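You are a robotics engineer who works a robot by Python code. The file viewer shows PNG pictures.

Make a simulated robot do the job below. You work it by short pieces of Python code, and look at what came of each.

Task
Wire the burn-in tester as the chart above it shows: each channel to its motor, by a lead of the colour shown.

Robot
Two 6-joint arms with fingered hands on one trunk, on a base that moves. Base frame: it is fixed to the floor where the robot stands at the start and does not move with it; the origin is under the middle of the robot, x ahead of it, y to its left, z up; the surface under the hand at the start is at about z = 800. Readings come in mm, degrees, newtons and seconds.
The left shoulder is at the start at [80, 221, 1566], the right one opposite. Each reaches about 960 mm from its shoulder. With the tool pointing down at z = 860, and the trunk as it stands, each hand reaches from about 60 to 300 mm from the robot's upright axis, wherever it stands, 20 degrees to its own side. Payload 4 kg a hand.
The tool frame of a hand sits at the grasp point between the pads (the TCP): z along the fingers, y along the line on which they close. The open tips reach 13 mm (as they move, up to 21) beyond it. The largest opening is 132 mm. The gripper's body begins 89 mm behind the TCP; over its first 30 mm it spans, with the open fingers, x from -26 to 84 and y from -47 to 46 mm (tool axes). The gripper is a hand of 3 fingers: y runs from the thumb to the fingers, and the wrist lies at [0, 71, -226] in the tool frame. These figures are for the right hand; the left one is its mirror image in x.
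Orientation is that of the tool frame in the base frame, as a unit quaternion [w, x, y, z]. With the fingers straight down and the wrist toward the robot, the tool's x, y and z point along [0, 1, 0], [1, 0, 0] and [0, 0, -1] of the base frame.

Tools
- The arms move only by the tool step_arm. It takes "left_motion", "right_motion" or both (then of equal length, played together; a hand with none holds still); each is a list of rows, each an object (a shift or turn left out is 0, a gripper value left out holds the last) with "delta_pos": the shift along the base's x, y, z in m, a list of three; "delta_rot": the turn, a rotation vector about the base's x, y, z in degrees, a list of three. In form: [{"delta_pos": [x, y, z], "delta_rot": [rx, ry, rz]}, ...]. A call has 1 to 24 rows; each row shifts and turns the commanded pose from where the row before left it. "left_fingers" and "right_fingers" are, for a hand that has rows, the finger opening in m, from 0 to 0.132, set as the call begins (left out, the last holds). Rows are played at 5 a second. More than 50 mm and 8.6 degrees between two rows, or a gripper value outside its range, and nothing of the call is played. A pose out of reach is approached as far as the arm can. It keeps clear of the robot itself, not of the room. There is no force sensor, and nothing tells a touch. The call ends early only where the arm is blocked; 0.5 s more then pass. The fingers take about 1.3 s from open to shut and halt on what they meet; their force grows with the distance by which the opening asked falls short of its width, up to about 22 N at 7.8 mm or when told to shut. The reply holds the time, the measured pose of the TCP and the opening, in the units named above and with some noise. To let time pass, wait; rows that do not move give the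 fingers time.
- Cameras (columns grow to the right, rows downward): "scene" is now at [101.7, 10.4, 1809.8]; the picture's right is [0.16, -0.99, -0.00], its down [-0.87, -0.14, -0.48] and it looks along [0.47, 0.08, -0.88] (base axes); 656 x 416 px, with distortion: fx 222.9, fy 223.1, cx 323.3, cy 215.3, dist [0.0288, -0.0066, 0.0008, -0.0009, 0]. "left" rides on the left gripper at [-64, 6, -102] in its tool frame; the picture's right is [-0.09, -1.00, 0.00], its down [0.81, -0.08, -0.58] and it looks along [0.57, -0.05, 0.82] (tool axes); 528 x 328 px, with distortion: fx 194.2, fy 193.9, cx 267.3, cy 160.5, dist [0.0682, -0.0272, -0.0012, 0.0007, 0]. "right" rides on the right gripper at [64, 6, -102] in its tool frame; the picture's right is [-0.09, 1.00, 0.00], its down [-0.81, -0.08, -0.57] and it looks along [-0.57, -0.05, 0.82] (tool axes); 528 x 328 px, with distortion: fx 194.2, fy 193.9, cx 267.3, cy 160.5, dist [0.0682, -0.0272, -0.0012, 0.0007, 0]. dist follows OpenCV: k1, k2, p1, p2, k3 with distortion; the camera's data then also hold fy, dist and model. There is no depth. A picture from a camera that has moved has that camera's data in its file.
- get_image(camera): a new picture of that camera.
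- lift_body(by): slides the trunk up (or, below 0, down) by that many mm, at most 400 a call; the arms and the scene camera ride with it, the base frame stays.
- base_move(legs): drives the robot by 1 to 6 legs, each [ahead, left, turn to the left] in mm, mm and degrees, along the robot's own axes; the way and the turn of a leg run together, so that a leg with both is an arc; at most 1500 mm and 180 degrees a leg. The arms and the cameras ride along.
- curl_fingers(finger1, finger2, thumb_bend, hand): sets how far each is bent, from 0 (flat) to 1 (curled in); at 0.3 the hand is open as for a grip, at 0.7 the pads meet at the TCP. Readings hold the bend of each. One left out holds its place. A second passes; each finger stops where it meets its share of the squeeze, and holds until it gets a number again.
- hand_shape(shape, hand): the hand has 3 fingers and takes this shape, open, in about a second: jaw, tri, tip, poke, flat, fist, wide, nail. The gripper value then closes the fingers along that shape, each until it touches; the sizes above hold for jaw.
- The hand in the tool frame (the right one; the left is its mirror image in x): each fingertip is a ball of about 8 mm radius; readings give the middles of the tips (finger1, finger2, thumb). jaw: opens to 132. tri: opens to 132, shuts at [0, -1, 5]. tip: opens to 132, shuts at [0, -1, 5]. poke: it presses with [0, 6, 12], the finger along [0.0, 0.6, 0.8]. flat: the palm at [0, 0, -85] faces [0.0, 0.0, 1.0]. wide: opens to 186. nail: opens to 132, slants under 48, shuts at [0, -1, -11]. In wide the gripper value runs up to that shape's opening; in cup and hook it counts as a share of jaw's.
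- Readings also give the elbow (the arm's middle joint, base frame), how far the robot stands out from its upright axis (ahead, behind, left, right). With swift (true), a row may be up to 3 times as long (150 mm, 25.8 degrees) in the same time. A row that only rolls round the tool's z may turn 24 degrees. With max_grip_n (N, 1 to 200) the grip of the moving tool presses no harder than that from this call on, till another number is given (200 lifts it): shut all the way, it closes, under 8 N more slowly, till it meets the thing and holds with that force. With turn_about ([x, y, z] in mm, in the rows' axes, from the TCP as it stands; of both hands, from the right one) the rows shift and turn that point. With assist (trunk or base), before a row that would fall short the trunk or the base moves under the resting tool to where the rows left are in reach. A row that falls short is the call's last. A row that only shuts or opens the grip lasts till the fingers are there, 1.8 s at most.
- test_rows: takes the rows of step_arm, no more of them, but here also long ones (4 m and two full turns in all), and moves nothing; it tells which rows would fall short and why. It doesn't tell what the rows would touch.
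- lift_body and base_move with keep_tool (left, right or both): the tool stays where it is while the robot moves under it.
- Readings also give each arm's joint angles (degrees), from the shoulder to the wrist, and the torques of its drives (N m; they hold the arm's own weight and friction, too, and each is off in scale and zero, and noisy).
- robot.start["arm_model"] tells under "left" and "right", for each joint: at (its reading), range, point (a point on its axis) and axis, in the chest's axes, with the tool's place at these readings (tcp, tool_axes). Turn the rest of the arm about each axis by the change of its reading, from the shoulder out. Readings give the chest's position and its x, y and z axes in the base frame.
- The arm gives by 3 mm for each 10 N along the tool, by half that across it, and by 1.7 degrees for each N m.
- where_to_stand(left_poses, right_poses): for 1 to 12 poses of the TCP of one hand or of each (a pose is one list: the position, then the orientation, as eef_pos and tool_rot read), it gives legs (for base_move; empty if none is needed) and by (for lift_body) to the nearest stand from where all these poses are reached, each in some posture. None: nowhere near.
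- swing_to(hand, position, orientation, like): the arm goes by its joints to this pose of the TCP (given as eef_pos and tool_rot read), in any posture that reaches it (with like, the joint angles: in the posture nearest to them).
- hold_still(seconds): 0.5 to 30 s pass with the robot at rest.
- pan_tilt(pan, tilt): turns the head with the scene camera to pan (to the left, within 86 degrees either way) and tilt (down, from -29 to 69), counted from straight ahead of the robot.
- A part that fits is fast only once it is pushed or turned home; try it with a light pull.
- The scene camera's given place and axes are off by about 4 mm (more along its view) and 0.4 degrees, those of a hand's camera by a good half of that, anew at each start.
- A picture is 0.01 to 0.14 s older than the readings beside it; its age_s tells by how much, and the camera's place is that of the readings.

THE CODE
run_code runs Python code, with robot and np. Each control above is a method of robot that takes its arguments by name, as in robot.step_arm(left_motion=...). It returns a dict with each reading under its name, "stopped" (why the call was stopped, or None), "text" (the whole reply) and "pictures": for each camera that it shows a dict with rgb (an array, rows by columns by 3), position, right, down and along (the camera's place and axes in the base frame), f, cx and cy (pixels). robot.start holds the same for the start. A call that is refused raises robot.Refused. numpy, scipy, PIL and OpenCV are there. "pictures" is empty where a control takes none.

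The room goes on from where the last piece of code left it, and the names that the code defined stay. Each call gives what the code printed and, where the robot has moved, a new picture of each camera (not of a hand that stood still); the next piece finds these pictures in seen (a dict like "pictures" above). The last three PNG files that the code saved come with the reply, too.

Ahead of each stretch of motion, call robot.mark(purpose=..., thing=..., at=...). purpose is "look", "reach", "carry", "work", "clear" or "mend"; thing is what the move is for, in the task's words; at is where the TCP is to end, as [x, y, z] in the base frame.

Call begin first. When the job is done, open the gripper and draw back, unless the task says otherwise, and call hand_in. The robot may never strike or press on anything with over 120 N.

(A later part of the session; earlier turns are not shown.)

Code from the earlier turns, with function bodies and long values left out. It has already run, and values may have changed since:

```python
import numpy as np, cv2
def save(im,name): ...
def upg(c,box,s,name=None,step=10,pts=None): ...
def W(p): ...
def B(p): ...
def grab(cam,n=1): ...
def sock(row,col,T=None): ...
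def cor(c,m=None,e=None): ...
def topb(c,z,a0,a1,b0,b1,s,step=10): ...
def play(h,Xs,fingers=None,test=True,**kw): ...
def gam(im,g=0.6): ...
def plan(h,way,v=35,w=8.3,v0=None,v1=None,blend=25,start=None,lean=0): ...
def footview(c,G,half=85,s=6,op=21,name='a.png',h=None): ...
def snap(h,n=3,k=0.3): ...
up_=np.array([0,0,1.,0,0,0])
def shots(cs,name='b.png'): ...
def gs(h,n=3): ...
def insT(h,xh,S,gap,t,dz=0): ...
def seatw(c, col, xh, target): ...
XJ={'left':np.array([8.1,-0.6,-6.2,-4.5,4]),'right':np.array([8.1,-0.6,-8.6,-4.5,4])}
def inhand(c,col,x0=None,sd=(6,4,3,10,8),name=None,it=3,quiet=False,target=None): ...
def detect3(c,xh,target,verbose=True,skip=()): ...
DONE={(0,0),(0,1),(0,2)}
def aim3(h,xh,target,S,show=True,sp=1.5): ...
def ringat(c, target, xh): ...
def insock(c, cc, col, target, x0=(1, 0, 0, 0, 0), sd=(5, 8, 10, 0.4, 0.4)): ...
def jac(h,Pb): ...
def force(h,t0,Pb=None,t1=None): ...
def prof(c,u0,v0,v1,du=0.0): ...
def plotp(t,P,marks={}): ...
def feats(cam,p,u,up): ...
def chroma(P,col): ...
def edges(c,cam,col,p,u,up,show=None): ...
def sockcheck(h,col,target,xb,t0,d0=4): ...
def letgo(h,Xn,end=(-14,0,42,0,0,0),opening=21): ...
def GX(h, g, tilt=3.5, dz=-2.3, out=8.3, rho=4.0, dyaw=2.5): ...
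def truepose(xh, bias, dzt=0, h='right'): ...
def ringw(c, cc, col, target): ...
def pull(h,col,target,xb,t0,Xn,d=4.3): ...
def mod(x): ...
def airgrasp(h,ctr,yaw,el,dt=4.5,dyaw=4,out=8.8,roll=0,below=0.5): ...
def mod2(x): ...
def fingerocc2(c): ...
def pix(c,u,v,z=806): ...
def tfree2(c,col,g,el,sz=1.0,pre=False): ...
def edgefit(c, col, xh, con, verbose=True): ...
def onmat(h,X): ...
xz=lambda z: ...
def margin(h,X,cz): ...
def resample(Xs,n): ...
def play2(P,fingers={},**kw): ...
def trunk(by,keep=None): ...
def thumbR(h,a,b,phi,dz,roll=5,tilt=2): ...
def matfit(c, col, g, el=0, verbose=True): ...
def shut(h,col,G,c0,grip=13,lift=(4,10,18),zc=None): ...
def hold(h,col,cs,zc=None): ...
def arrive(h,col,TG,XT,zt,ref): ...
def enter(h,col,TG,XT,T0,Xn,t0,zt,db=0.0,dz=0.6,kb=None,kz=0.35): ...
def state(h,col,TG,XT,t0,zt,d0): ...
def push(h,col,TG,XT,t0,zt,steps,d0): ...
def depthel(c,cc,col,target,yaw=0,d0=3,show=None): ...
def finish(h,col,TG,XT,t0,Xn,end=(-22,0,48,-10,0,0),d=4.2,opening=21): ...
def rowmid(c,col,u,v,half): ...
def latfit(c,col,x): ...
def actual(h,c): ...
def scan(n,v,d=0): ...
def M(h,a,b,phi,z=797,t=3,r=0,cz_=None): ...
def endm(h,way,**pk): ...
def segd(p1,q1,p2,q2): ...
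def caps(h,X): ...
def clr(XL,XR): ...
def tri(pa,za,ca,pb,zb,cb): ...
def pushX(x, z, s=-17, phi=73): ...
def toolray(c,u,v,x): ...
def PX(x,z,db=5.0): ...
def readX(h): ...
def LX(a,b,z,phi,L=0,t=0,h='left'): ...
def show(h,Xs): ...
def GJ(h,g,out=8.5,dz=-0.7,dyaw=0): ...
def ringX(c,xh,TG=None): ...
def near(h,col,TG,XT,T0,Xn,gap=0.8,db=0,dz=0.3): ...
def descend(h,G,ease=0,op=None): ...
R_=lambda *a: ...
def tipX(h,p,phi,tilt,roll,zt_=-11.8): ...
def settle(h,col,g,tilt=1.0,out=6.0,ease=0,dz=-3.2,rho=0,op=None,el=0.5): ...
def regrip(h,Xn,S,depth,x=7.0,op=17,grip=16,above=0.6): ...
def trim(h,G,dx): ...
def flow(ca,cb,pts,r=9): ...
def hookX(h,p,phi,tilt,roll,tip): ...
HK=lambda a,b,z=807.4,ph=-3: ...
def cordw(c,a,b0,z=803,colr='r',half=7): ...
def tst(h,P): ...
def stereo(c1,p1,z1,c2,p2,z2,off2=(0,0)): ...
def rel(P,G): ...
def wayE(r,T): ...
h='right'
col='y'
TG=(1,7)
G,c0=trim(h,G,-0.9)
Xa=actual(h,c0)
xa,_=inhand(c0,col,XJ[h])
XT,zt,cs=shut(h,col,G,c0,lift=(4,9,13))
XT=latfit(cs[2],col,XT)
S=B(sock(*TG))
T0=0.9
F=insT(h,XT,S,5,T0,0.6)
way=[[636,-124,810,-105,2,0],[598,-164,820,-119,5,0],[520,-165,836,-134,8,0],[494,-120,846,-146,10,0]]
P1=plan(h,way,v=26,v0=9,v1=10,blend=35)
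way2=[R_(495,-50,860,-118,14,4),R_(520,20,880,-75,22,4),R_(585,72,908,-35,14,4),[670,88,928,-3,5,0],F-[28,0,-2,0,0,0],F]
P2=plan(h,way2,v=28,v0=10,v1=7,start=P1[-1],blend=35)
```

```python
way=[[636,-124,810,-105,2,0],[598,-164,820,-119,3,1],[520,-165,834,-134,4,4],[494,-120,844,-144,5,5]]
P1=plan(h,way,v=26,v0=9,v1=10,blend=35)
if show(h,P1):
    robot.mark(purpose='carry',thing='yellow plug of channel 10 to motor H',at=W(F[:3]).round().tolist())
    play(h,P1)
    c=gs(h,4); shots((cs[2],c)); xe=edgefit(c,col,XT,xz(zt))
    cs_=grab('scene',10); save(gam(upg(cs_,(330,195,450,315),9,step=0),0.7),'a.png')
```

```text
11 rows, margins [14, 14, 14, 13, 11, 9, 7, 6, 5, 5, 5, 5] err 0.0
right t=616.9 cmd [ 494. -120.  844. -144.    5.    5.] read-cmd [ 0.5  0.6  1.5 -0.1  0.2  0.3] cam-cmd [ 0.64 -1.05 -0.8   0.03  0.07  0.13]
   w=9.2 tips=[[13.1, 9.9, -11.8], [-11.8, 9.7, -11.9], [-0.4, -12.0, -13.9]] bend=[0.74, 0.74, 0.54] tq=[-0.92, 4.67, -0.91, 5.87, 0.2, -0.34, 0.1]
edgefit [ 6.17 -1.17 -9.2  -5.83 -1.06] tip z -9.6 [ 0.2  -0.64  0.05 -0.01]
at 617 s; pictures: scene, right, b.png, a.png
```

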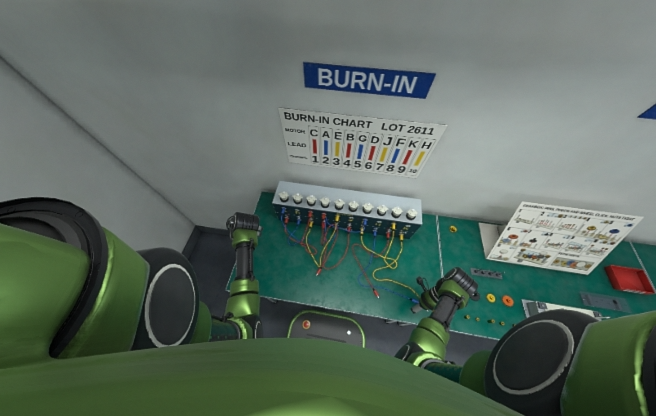

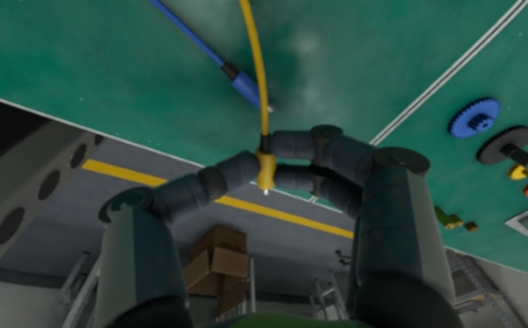

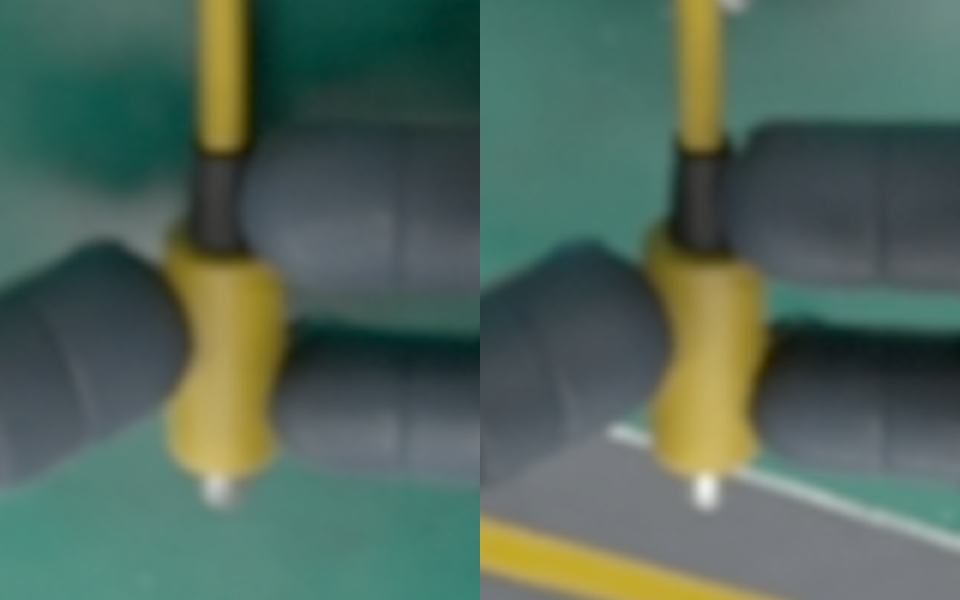

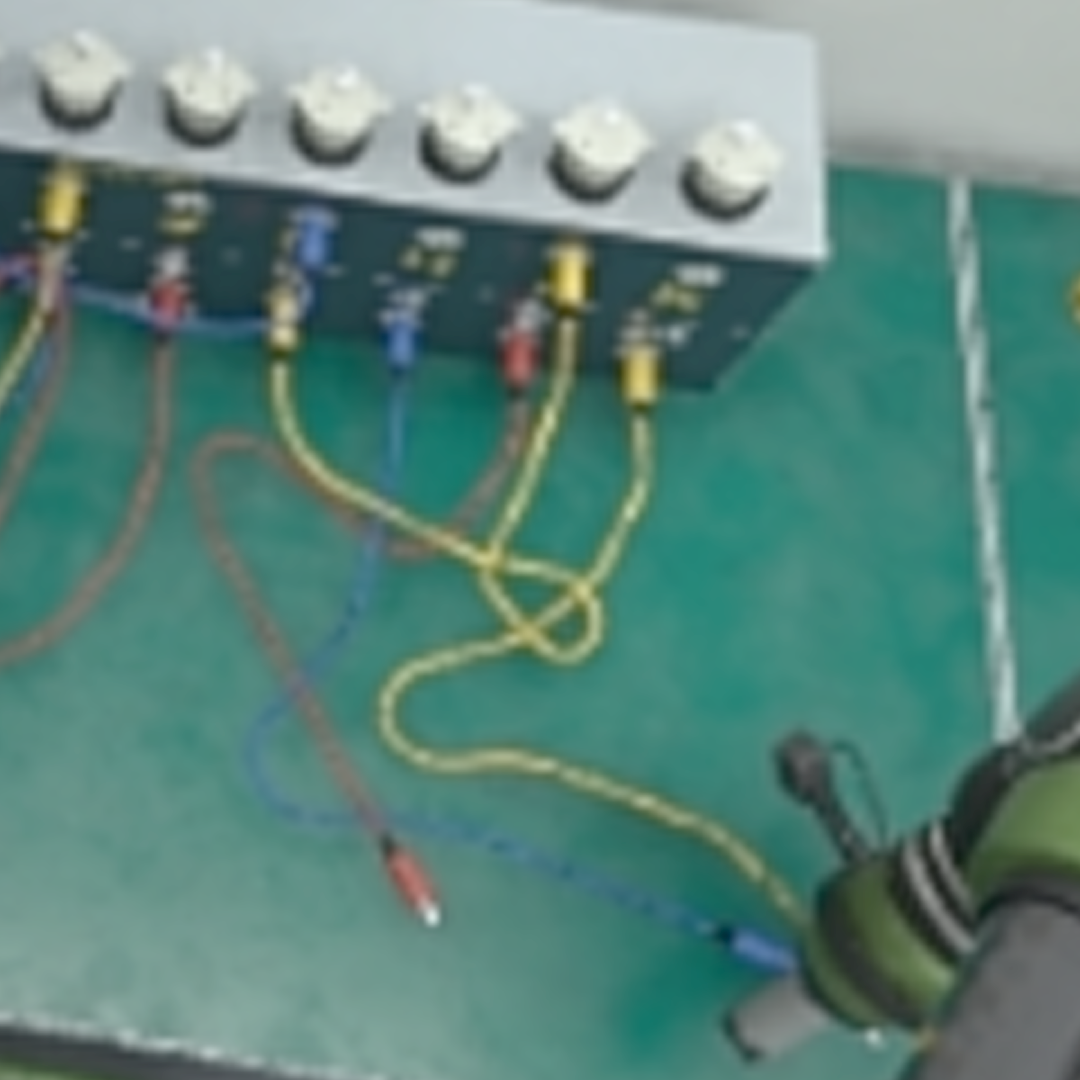

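```python
way2=[R_(505,-100,860,-116,17,2),R_(545,-60,890,-75,25,2),R_(600,25,918,-32,14,4),[670,84,930,-2,5,0],F-[28,0,-2,0,0,0],F]
P2=plan(h,way2,v=28,v0=10,v1=7,blend=35)
if show(h,P2):
    play(h,P2)
    c,Xn,xe,t0=arrive(h,col,TG,XT,zt,cs[2])
```

```text
23 rows, margins [5, 7, 9, 11, 13, 14, 15, 17, 18, 18, 17, 16, 14, 14, 13, 13, 13, 14, 15, 17, 20, 22, 23, 23] err 0.0
right t=622.0 cmd [762.3  88.3 925.1   5.9   0.9   0. ] read-cmd [ 2.2  0.4  0.3 -0.3  0.  -0.1] cam-cmd [ 2.05  0.13 -0.38 -0.07 -0.09 -0.11]
   w=6.5 tips=[[12.5, 10.1, -11.3], [-11.8, 10.3, -11.1], [0.5, -11.0, -13.2]] bend=[0.74, 0.74, 0.55] tq=[-0.56, 14.18, -1.04, 6.06, -0.54, 0.01, 0.08]
rings [(1, 6), (1, 8), (1, 10)] actual-cmd [ 0.73  1.3  -0.6  -0.06 -0.09 -0.03] tip [-4.25  1.26 -0.04] [0.05 1.96]
edgefit [ 5.14 -1.17 -8.97 -5.83  1.27] tip z -8.5 [ 0.   -0.01  0.   -0.  ]
at 622 s; pictures: scene, right, b.png, a.png
```

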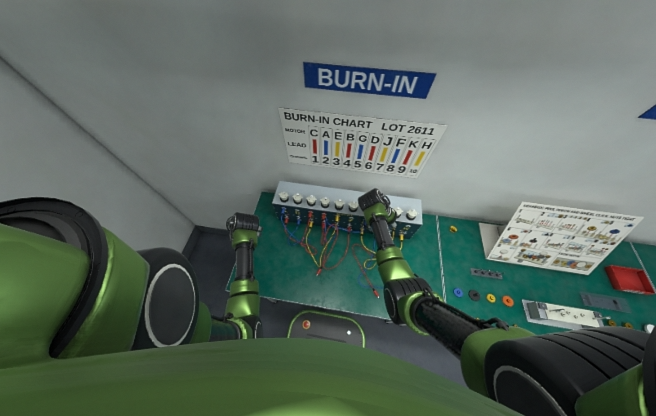

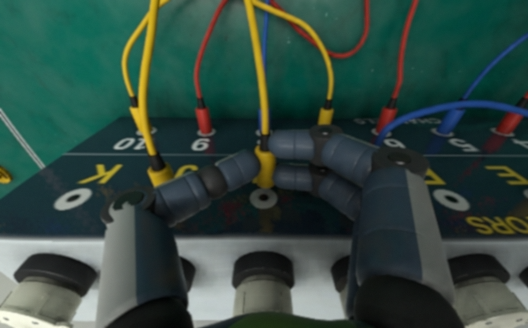

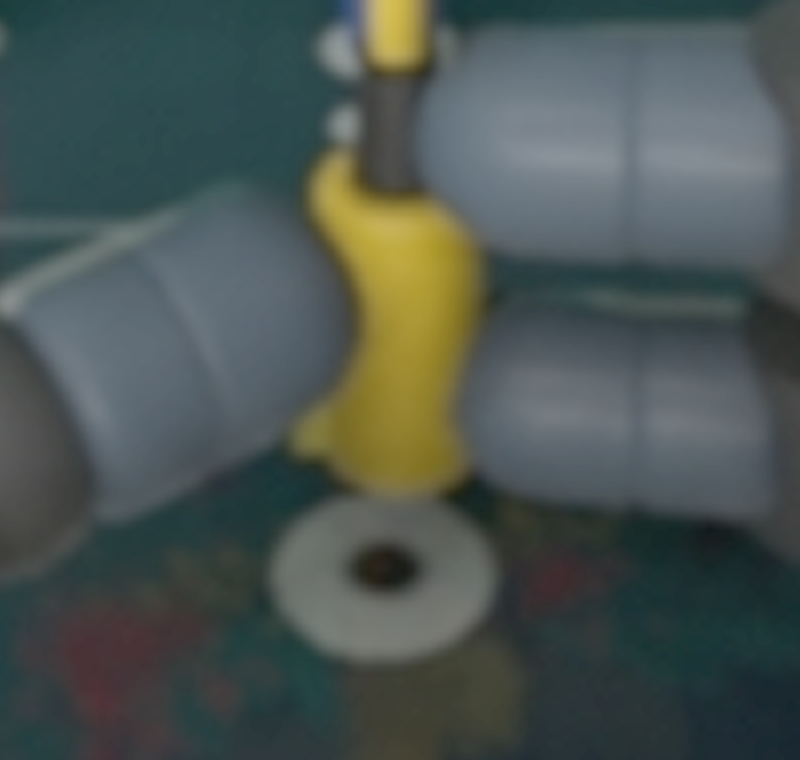

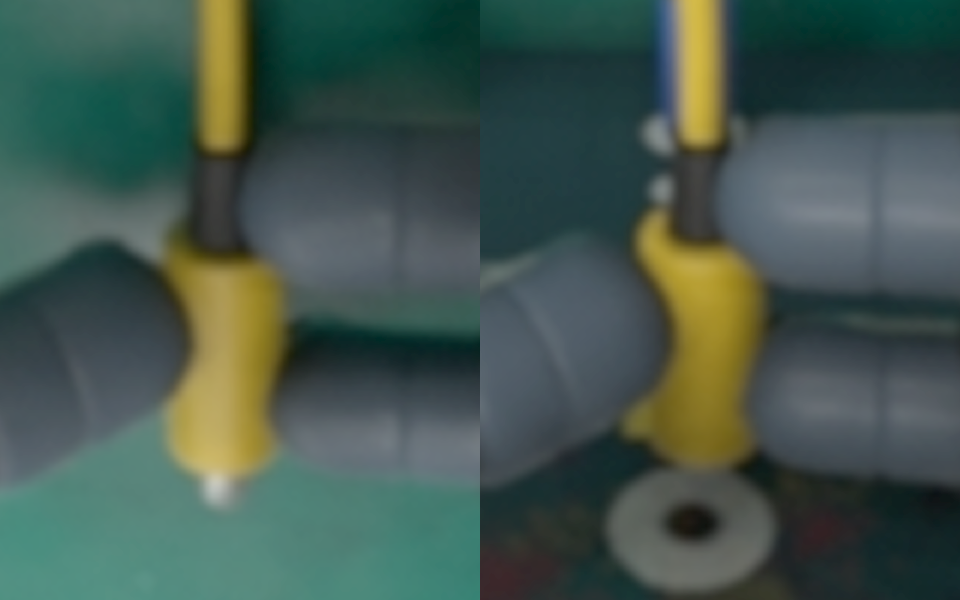

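```python
for z_ in (-9.1,-8.7,-8.4):
    xe=edgefit(c,col,XT,xz(z_))
xe=edgefit(c,col,XT,xz(-8.7)); xl=latfit(c,col,xe); xi,_=inhand(c,col,xl)
```

```text
edgefit [ 5.13 -1.17 -8.99 -5.83  1.28] tip z -8.5 [ 0.   -0.01  0.   -0.  ]
edgefit [ 5.44 -1.17 -8.62 -5.83  0.88] tip z -8.3 [ 0.01 -0.02  0.   -0.  ]
edgefit [ 5.67 -1.17 -8.34 -5.83  0.58] tip z -8.1 [ 0.01 -0.03  0.   -0.  ]
edgefit [ 5.44 -1.17 -8.62 -5.83  0.88] tip z -8.3 [ 0.01 -0.02  0.   -0.  ]
latfit [ 5.44 -1.27 -8.62 -5.95  0.88] widths 7.4 17.0
inhand [  4.6   -0.09 -10.05  -1.83  -3.  ] rms 8.9
at 622 s; pictures: none, as the robot has not moved
```

```python
XT=np.array([5.44,-1.2,-8.62,-5.9,0.5]); zt=-8.7; T0=2.2
c,Xn=near(h,col,TG,XT,T0,Xn,gap=0.6,db=-0.3,dz=0.6)
```

```text
right t=622.8 cmd [767.6  88.2 925.7   6.    2.2   0. ] read-cmd [-1.8 -1.9  0.3 -0.2  0.2 -0.1] cam-cmd [-0.16 -0.38  0.61 -0.13  0.25 -0.07]
   w=6.5 tips=[[12.5, 10.1, -11.3], [-11.8, 10.3, -11.1], [0.5, -11.0, -13.2]] bend=[0.74, 0.74, 0.55] tq=[0.0, 14.43, -1.08, 6.13, -0.65, 0.08, 0.14]
rings [(1, 6), (1, 8), (1, 10)] actual-cmd [-1.   -0.22  0.13 -0.12  0.25  0.03] tip [-1.65 -0.58  0.84] [-0.01  1.93]
at 623 s; pictures: scene, b.png
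```

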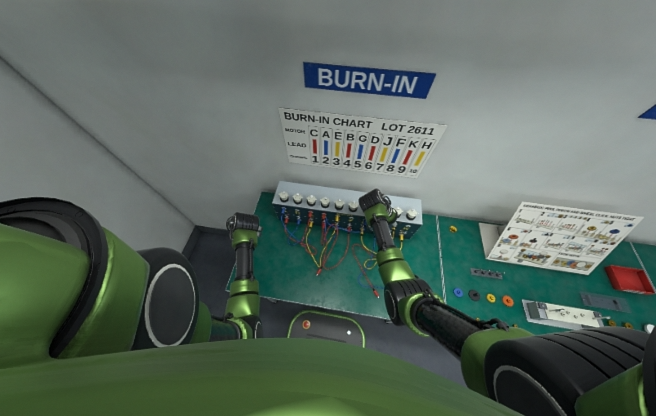

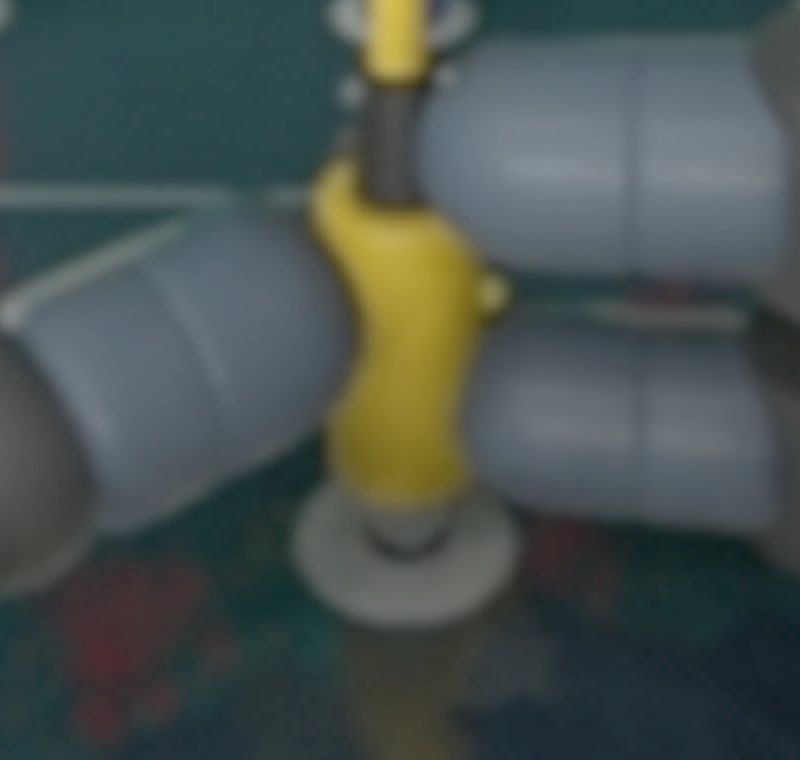

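```python
c,Xn,x=push(h,col,TG,XT,t0,zt,[(2,0.3,-0.1),(4,0.4,-0.2)],2)
```

```text
right t=623.6 cmd [771.6  88.6 925.5   6.    2.2   0. ] read-cmd [-2.4 -2.  -0.3 -0.2  0.2  0.1] cam-cmd [-1.5  -0.5   0.99 -0.18  0.15 -0.07]
   w=6.3 tips=[[12.5, 10.1, -11.3], [-11.8, 10.3, -11.1], [-0.4, -11.4, -13.2]] bend=[0.74, 0.73, 0.55] tq=[-0.78, 16.75, -0.83, 6.93, -0.75, 0.64, 0.46]
rings [(1, 6), (1, 8), (1, 10)] actual [769.2  88.2 925.4   5.9   2.3  -0. ] -cmd [-2.3 -0.4 -0.2 -0.2  0.1 -0. ]
force by hand [3.3 0.3 0.5] resid [ 0.3  -0.25  0.24 -0.    0.07 -0.09]
edges: depth 1.8 el 4.7 resid [ 0.01 -0.04  0.  ] front only 0.8
tip [ 1.03 -0.33  0.3 ] [-0.04  1.82]
edgefit [ 5.11 -1.2  -8.75 -5.9  -0.57] tip z -9.0 [ 0. -0.  0. -0.]
at 624 s; pictures: scene, b.png
```

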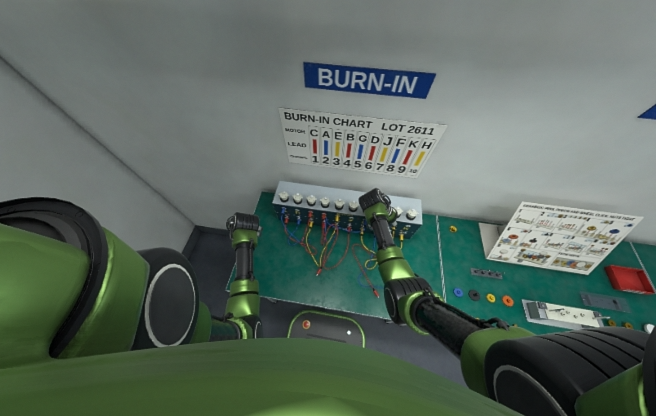

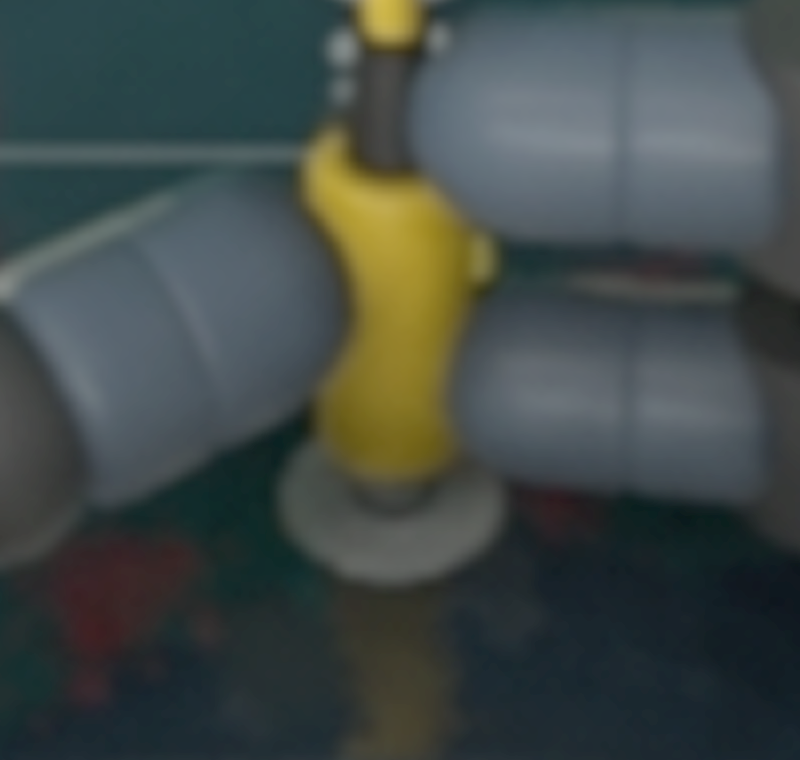

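```python
c,Xn,x=push(h,col,TG,XT,t0,zt,[(2.4,0,0),(4.8,0,0)],4)
```

```text
right t=624.4 cmd [776.4  88.6 925.5   6.    2.2   0. ] read-cmd [-2.6 -1.1 -0.  -0.2  0.1  0. ] cam-cmd [-2.85  0.6  -1.02 -0.2   0.05 -0.09]
   w=6.3 tips=[[12.5, 10.1, -11.3], [-11.8, 10.3, -11.1], [0.2, -11.6, -14.2]] bend=[0.74, 0.73, 0.55] tq=[0.26, 19.67, -0.88, 8.35, -1.14, 1.72, 0.9]
rings [(1, 6), (1, 10), (1, 8)] actual [772.2  88.3 925.4   5.8   2.3  -0. ] -cmd [-4.1 -0.3 -0.1 -0.2  0.1 -0. ]
force by hand [ 8.9 -0.3 -0.3] resid [-0.09 -0.26  0.04 -0.04  0.06 -0.07]
edges: depth 4.1 el 4.0 resid [ 0.02 -0.05  0.  ] front only 3.4
tip [ 4.04 -0.29  0.35] [-0.06  1.74]
edgefit [ 4.7  -1.2  -8.75 -5.9  -0.56] tip z -8.9 [ 0.   -0.01  0.   -0.  ]
at 624 s; pictures: scene, b.png
```

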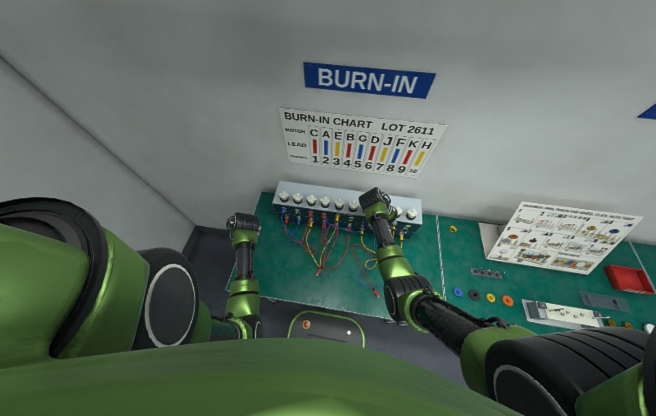

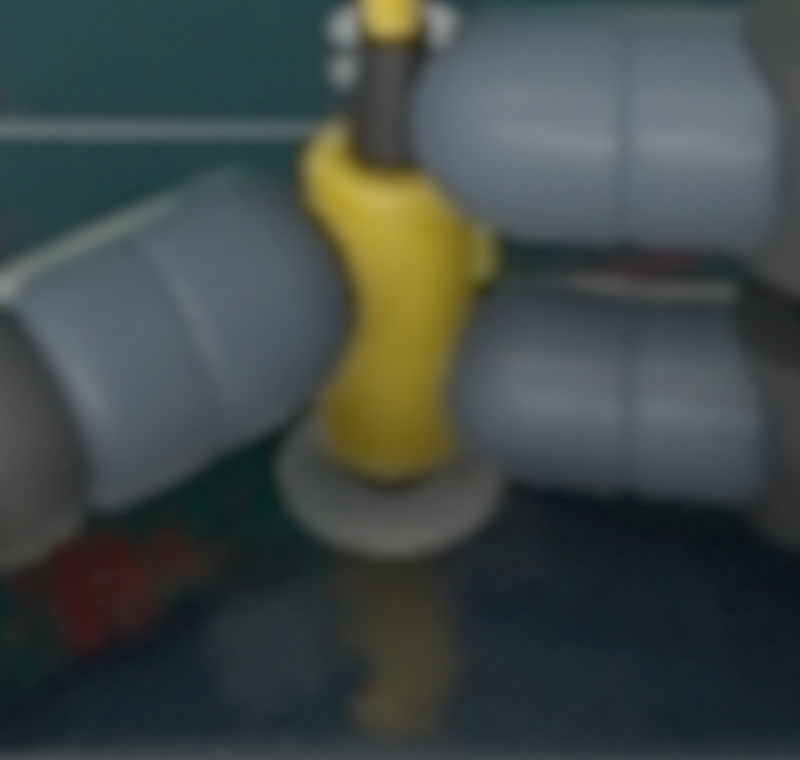

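```python
c,Xn,x=push(h,col,TG,XT,t0,zt,[(2.2,0,0),(4.4,0,0),(6.4,0,0)],7); seatw(c,col,XT,TG)
```

```text
right t=625.4 cmd [782.8  88.6 925.5   6.    2.2   0. ] read-cmd [-6.8 -1.7 -0.4 -0.2  0.1  0. ] cam-cmd [-5.49 -0.13  0.48 -0.24 -0.04 -0.17]
   w=6.4 tips=[[12.5, 10.1, -11.3], [-11.8, 10.3, -11.1], [0.2, -11.6, -14.2]] bend=[0.74, 0.74, 0.55] tq=[0.94, 21.33, -0.86, 8.95, -1.29, 2.45, 1.2]
rings [(1, 6), (1, 10), (1, 8)] actual [776.5  88.3 925.3   5.8   2.2  -0.1] -cmd [-6.3 -0.2 -0.2 -0.2 -0.  -0.1]
force by hand [12.7 -0.6 -1.9] resid [-0.4  -0.45 -0.05 -0.08  0.06 -0.06]
edges: depth 7.5 el 2.6 resid [ 0.02 -0.06  0.  ] front only 7.2
tip [ 8.28 -0.2   0.19] [-0.08  1.65]
edgefit [ 4.44 -1.2  -8.71 -5.9  -0.14] tip z -8.8 [ 0.02 -0.05  0.   -0.  ]
ring shows 4.64 mm
at 625 s; pictures: scene, right, b.png
```

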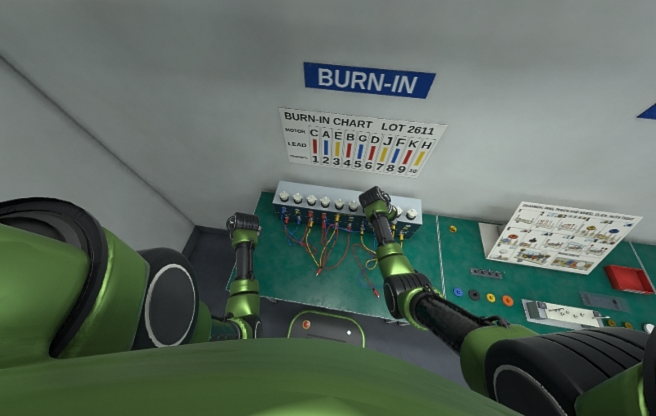

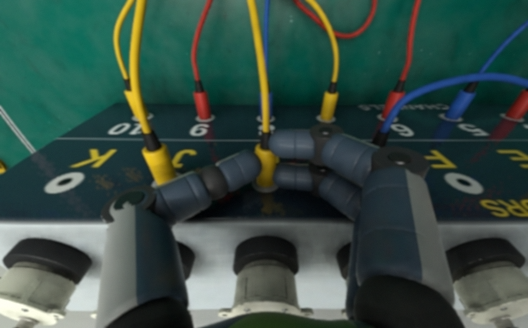

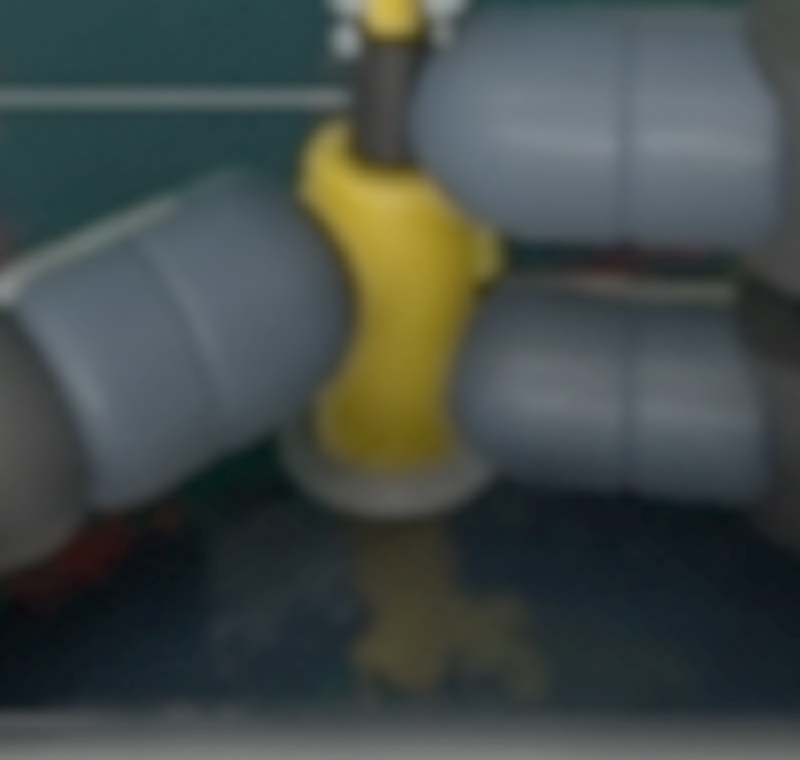

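```python
c,Xn2,x=pull(h,col,TG,XT,t0,Xn,d=3.3); seatw(c,col,XT,TG)
```

```text
right t=626.1 cmd [773.2  88.3 924.5   6.    2.2   0. ] read-cmd [ 1.9  0.   2.  -0.3  0.3  0.1] cam-cmd [ 2.72  0.02  2.03 -0.18  0.36 -0.05]
   w=6.4 tips=[[12.5, 10.1, -11.3], [-11.8, 10.3, -11.1], [0.2, -11.6, -14.2]] bend=[0.74, 0.74, 0.55] tq=[-0.94, 12.49, -0.89, 5.81, -0.3, -0.34, -0.12]
rings [(1, 6), (1, 10), (1, 8)] actual [775.5  88.2 925.6   5.9   2.6   0. ] -cmd [ 2.4 -0.1  1.1 -0.1  0.4  0. ]
force by hand [-2.1  0.6  0.2] resid [-0.04  0.6  -0.22  0.   -0.02  0.02]
edges: depth 7.7 el 2.5 resid [ 0.01 -0.02  0.  ] front only 7.4
ring shows 4.57 mm
at 626 s; pictures: scene, b.png
```

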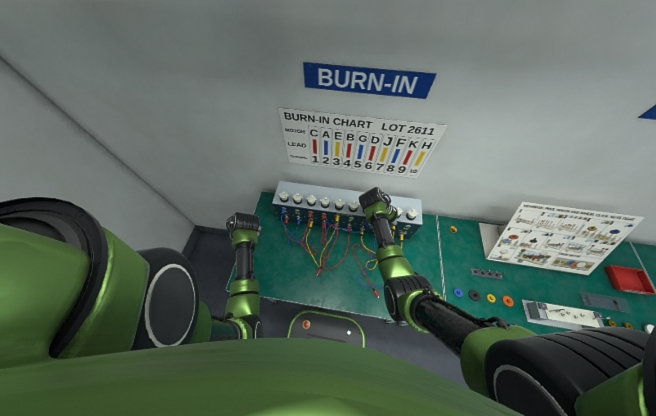

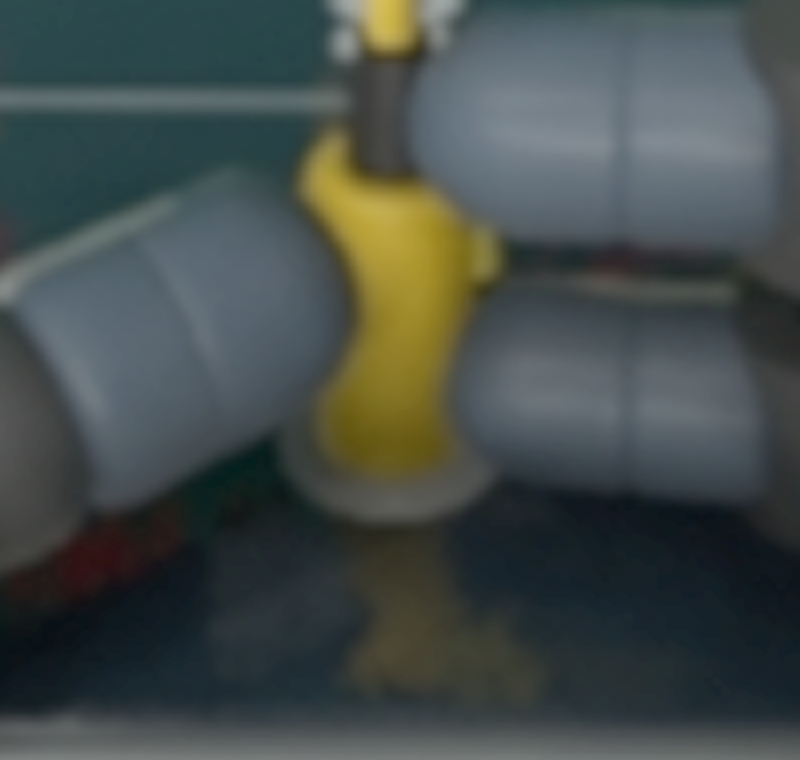

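```python
DONE.add(TG); letgo(h,Xn2,(-40,0,44,0,6,0),21)
cH=snap(h,5)
save(gam(upg(cH,(0,0,528,328),2.5,step=0),0.75),'b.png')
cs_=grab('scene',10); save(gam(topb(cor(cs_),805,440,780,-140,220,3.2,20),0.75),'a.png')
```

```text
right t=627.8 cmd [735.   88.3 969.6   6.    8.2   0. ] read-cmd [ 2.6 -1.1  0.1 -0.   0.1 -0.1] cam-cmd [ 1.23 -1.51  0.47 -0.09  0.15 -0.25]
   w=20.5 tips=[[12.4, 17.9, -10.9], [-12.0, 17.5, -10.2], [0.2, -18.3, -11.7]] bend=[0.7, 0.69, 0.48] tq=[-0.87, 10.48, -0.95, 6.91, -0.48, -0.01, 0.05]
at 628 s; pictures: scene, right, b.png, a.png
```

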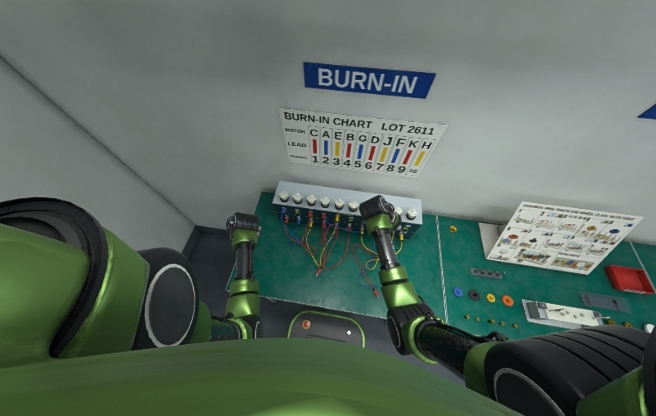

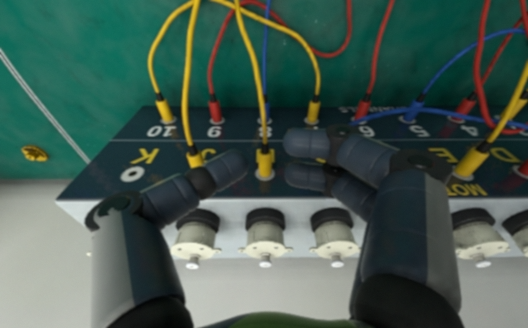

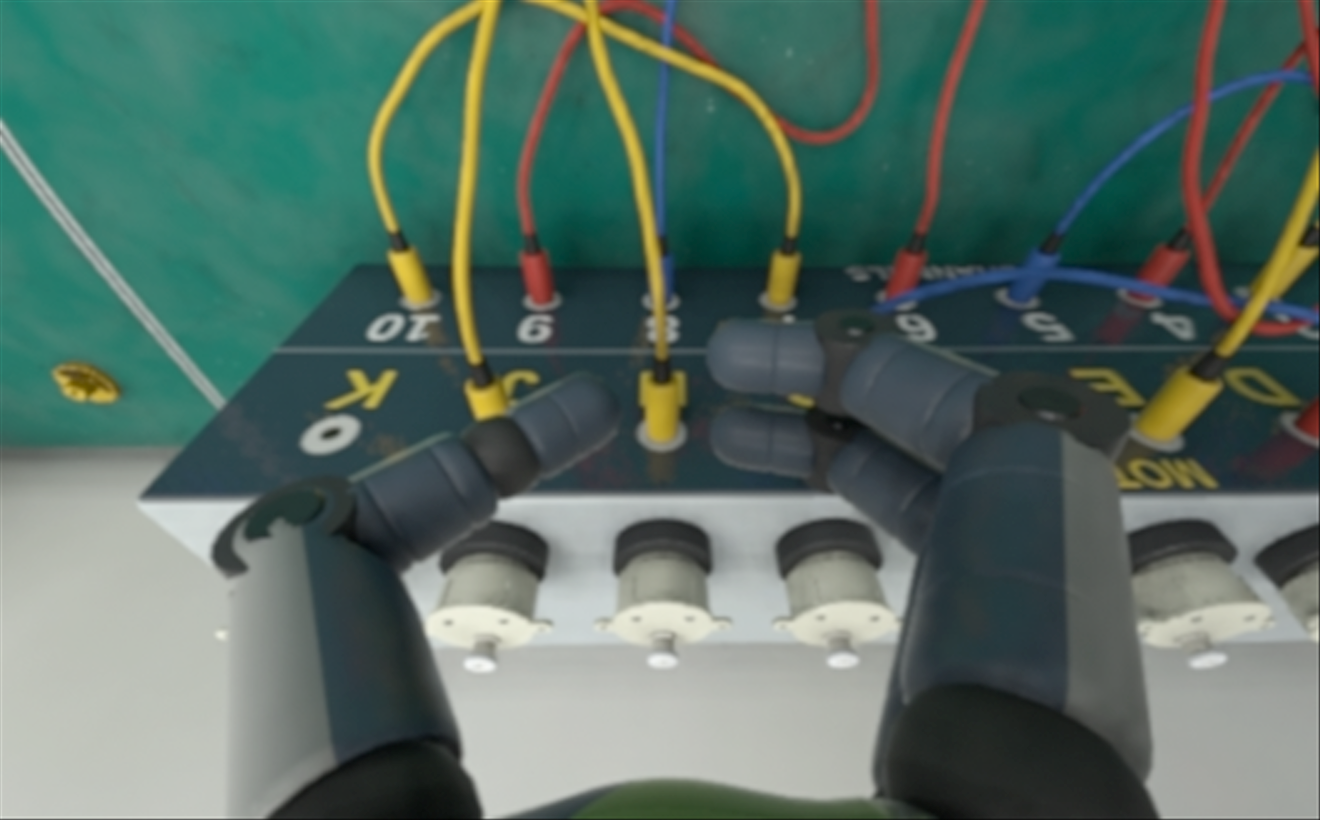

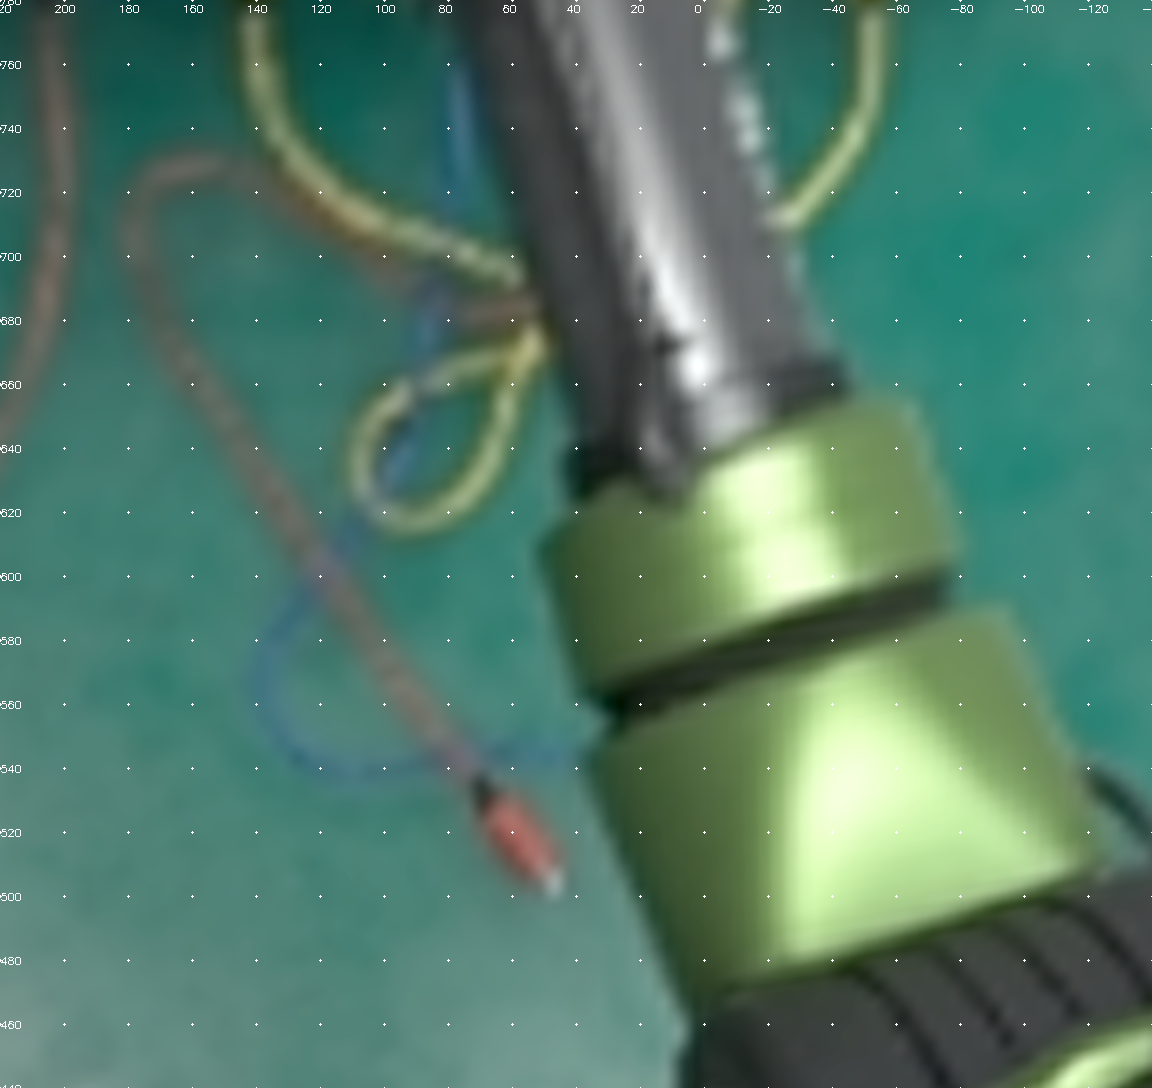

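```python
h='right'; col='b'; TG=(1,5); g0=np.array([510,-101,-104.])
G=GX(h,g0,tilt=1,rho=0,dyaw=3,out=5.7,dz=-3.2); print(G)
way=[R_(660,55,962,-22,20,0),R_(572,-35,905,-68,24,0),R_(520,-90,848,-97,9,0),G+up_*22]
P=plan(h,way,v=38)
if show(h,P):
    robot.mark(purpose='reach',thing='free plug of the blue lead of channel 8',at=W(G[:3]).round().tolist())
    play(h,P,fingers=21)
    c=snap(h,5); g,im=matfit(c,col,g0,0.5); save(im,'b.png')
    G=GX(h,g,tilt=1,rho=0,dyaw=3,out=5.7,dz=-3.2); footview(c,G,70,7,op=21)
    cs_=grab('scene',16)
    save(gam(upg(cs_,(335,200,435,310),10,step=0),0.7),'c.png')
```

```text
[ 511.64  -95.7   793.61 -101.      1.      0.  ]
15 rows, margins [20, 18, 16, 14, 13, 12, 12, 12, 13, 14, 14, 12, 10, 9, 7, 6] err 0.0
right t=631.4 cmd [ 511.6  -95.7  815.6 -101.     1.     0. ] read-cmd [-0.8 -1.   1.7  0.  -0.1  0.3] cam-cmd [-0.43  0.41  1.65  0.01 -0.15  0.04]
   w=20.3 tips=[[12.4, 17.9, -10.9], [-12.0, 17.5, -10.2], [0.2, -18.3, -11.7]] bend=[0.69, 0.69, 0.48] tq=[-0.6, 6.22, -0.81, 5.17, -0.03, -0.52, 0.07]
on mat [ 512.36 -101.6  -105.03    1.79   -0.02] z 805.8 rms 4.5
matfit [ 512.15 -102.38 -105.03  805.68    0.81] [ 0.13 -0.43  0.03]
at 631 s; pictures: scene, right, b.png, a.png, c.png
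```

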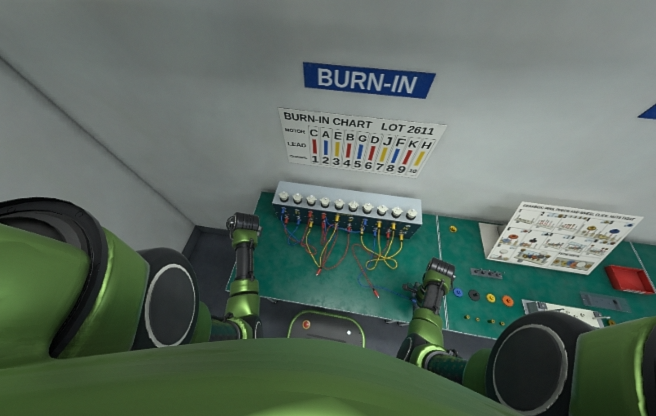

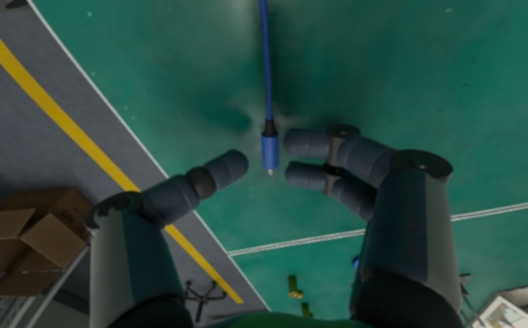

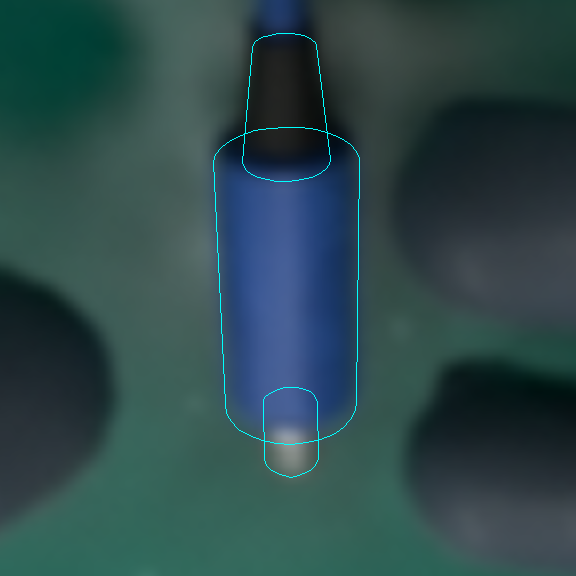

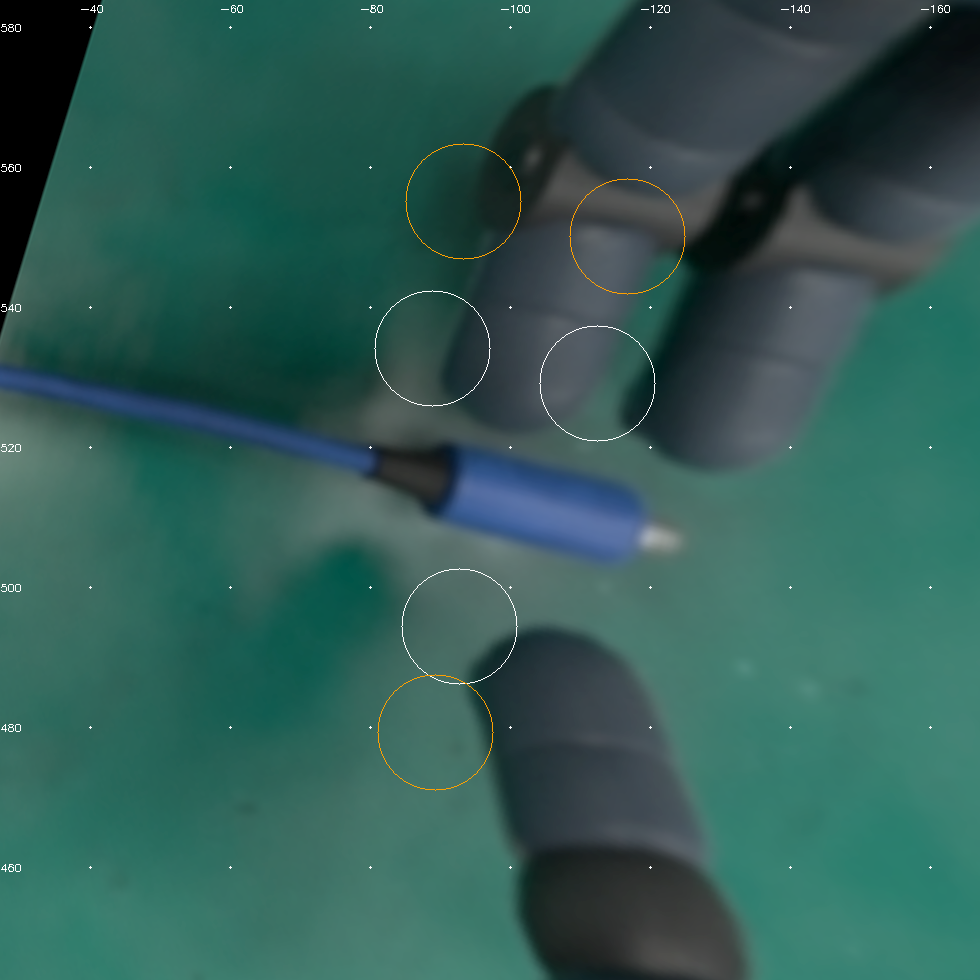

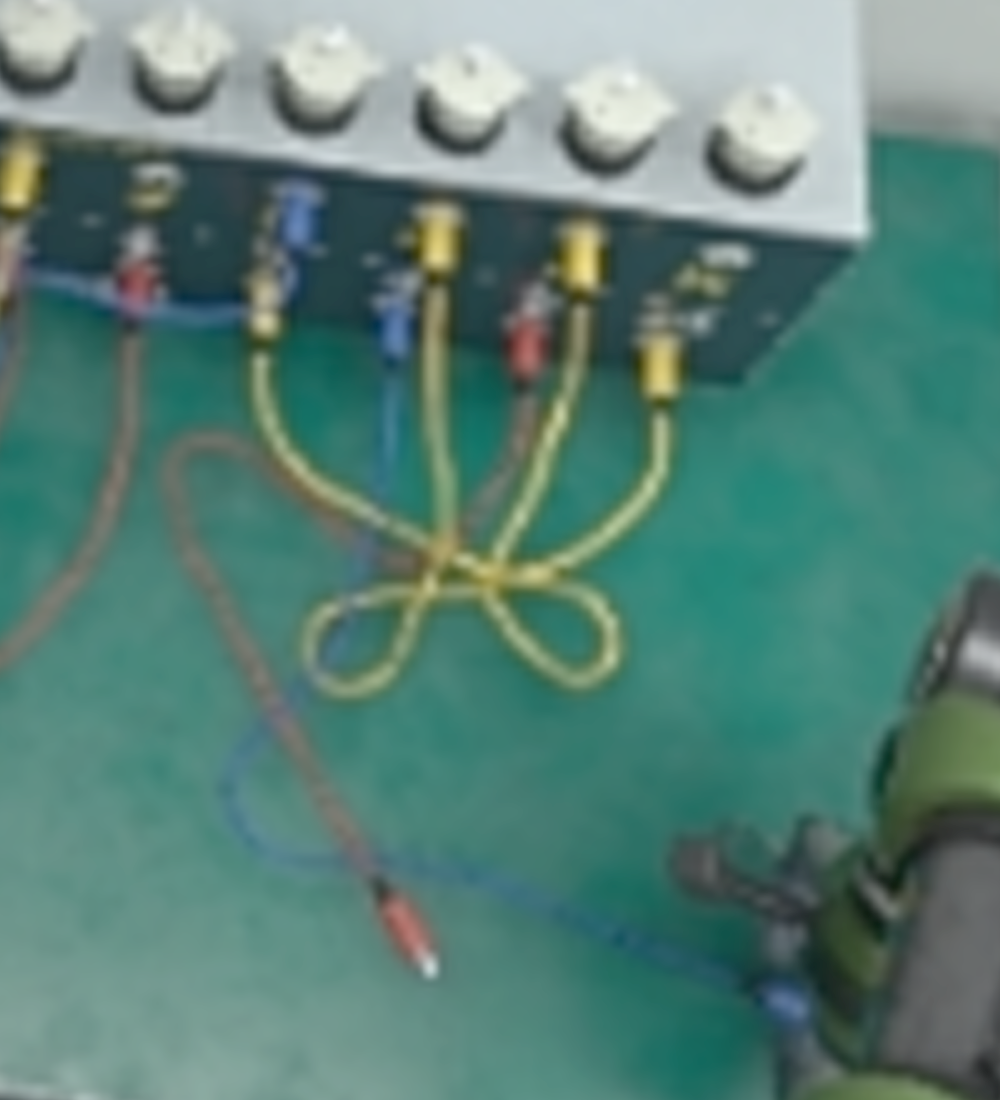

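```python
G,c0=settle(h,col,g,tilt=1,out=5.1,ease=0,el=0.5)
```

```text
right t=632.4 cmd [ 513.8  -97.7  801.6 -102.     1.     0. ] read-cmd [-0.5 -0.5 -0.2  0.   0.  -0. ] cam-cmd [-0.41 -0.2  -0.59 -0.02 -0.1  -0.04]
   w=20.3 tips=[[12.4, 17.9, -10.9], [-12.0, 17.5, -10.2], [0.2, -18.3, -11.7]] bend=[0.69, 0.69, 0.48] tq=[-0.5, 6.54, -0.91, 4.74, -0.03, -0.37, 0.06]
on mat [ 512.42 -101.44 -105.38    2.16   -0.15] z 805.7 rms 5.0
matfit [ 512.3  -101.86 -105.38  805.8     1.39] [ 0.19 -0.63  0.05]
right t=633.3 cmd [ 513.9  -97.2  793.6 -102.4    1.     0. ] read-cmd [-0.2 -0.6  4.4 -0.3  0.3  0. ] cam-cmd [-1.51 -1.3   4.59 -0.1   0.32 -0.02]
   w=21.5 tips=[[12.4, 17.9, -10.9], [-12.1, 17.5, -11.0], [-0.2, -19.8, -13.9]] bend=[0.7, 0.69, 0.48] tq=[-0.86, 6.0, -1.07, 4.1, 0.17, 0.55, 0.07]
inhand [ 5.85 -0.12 -7.04 -2.68 -2.15] rms 4.2
edgefit [ 5.66 -0.12 -7.85 -2.68 -0.65] tip z -8.1 [ 0.2  -0.67  0.06  0.01]
at [ 512.43  -98.48  798.6  -102.49    1.32   -0.02]
at 633 s; pictures: scene, right, b.png
```

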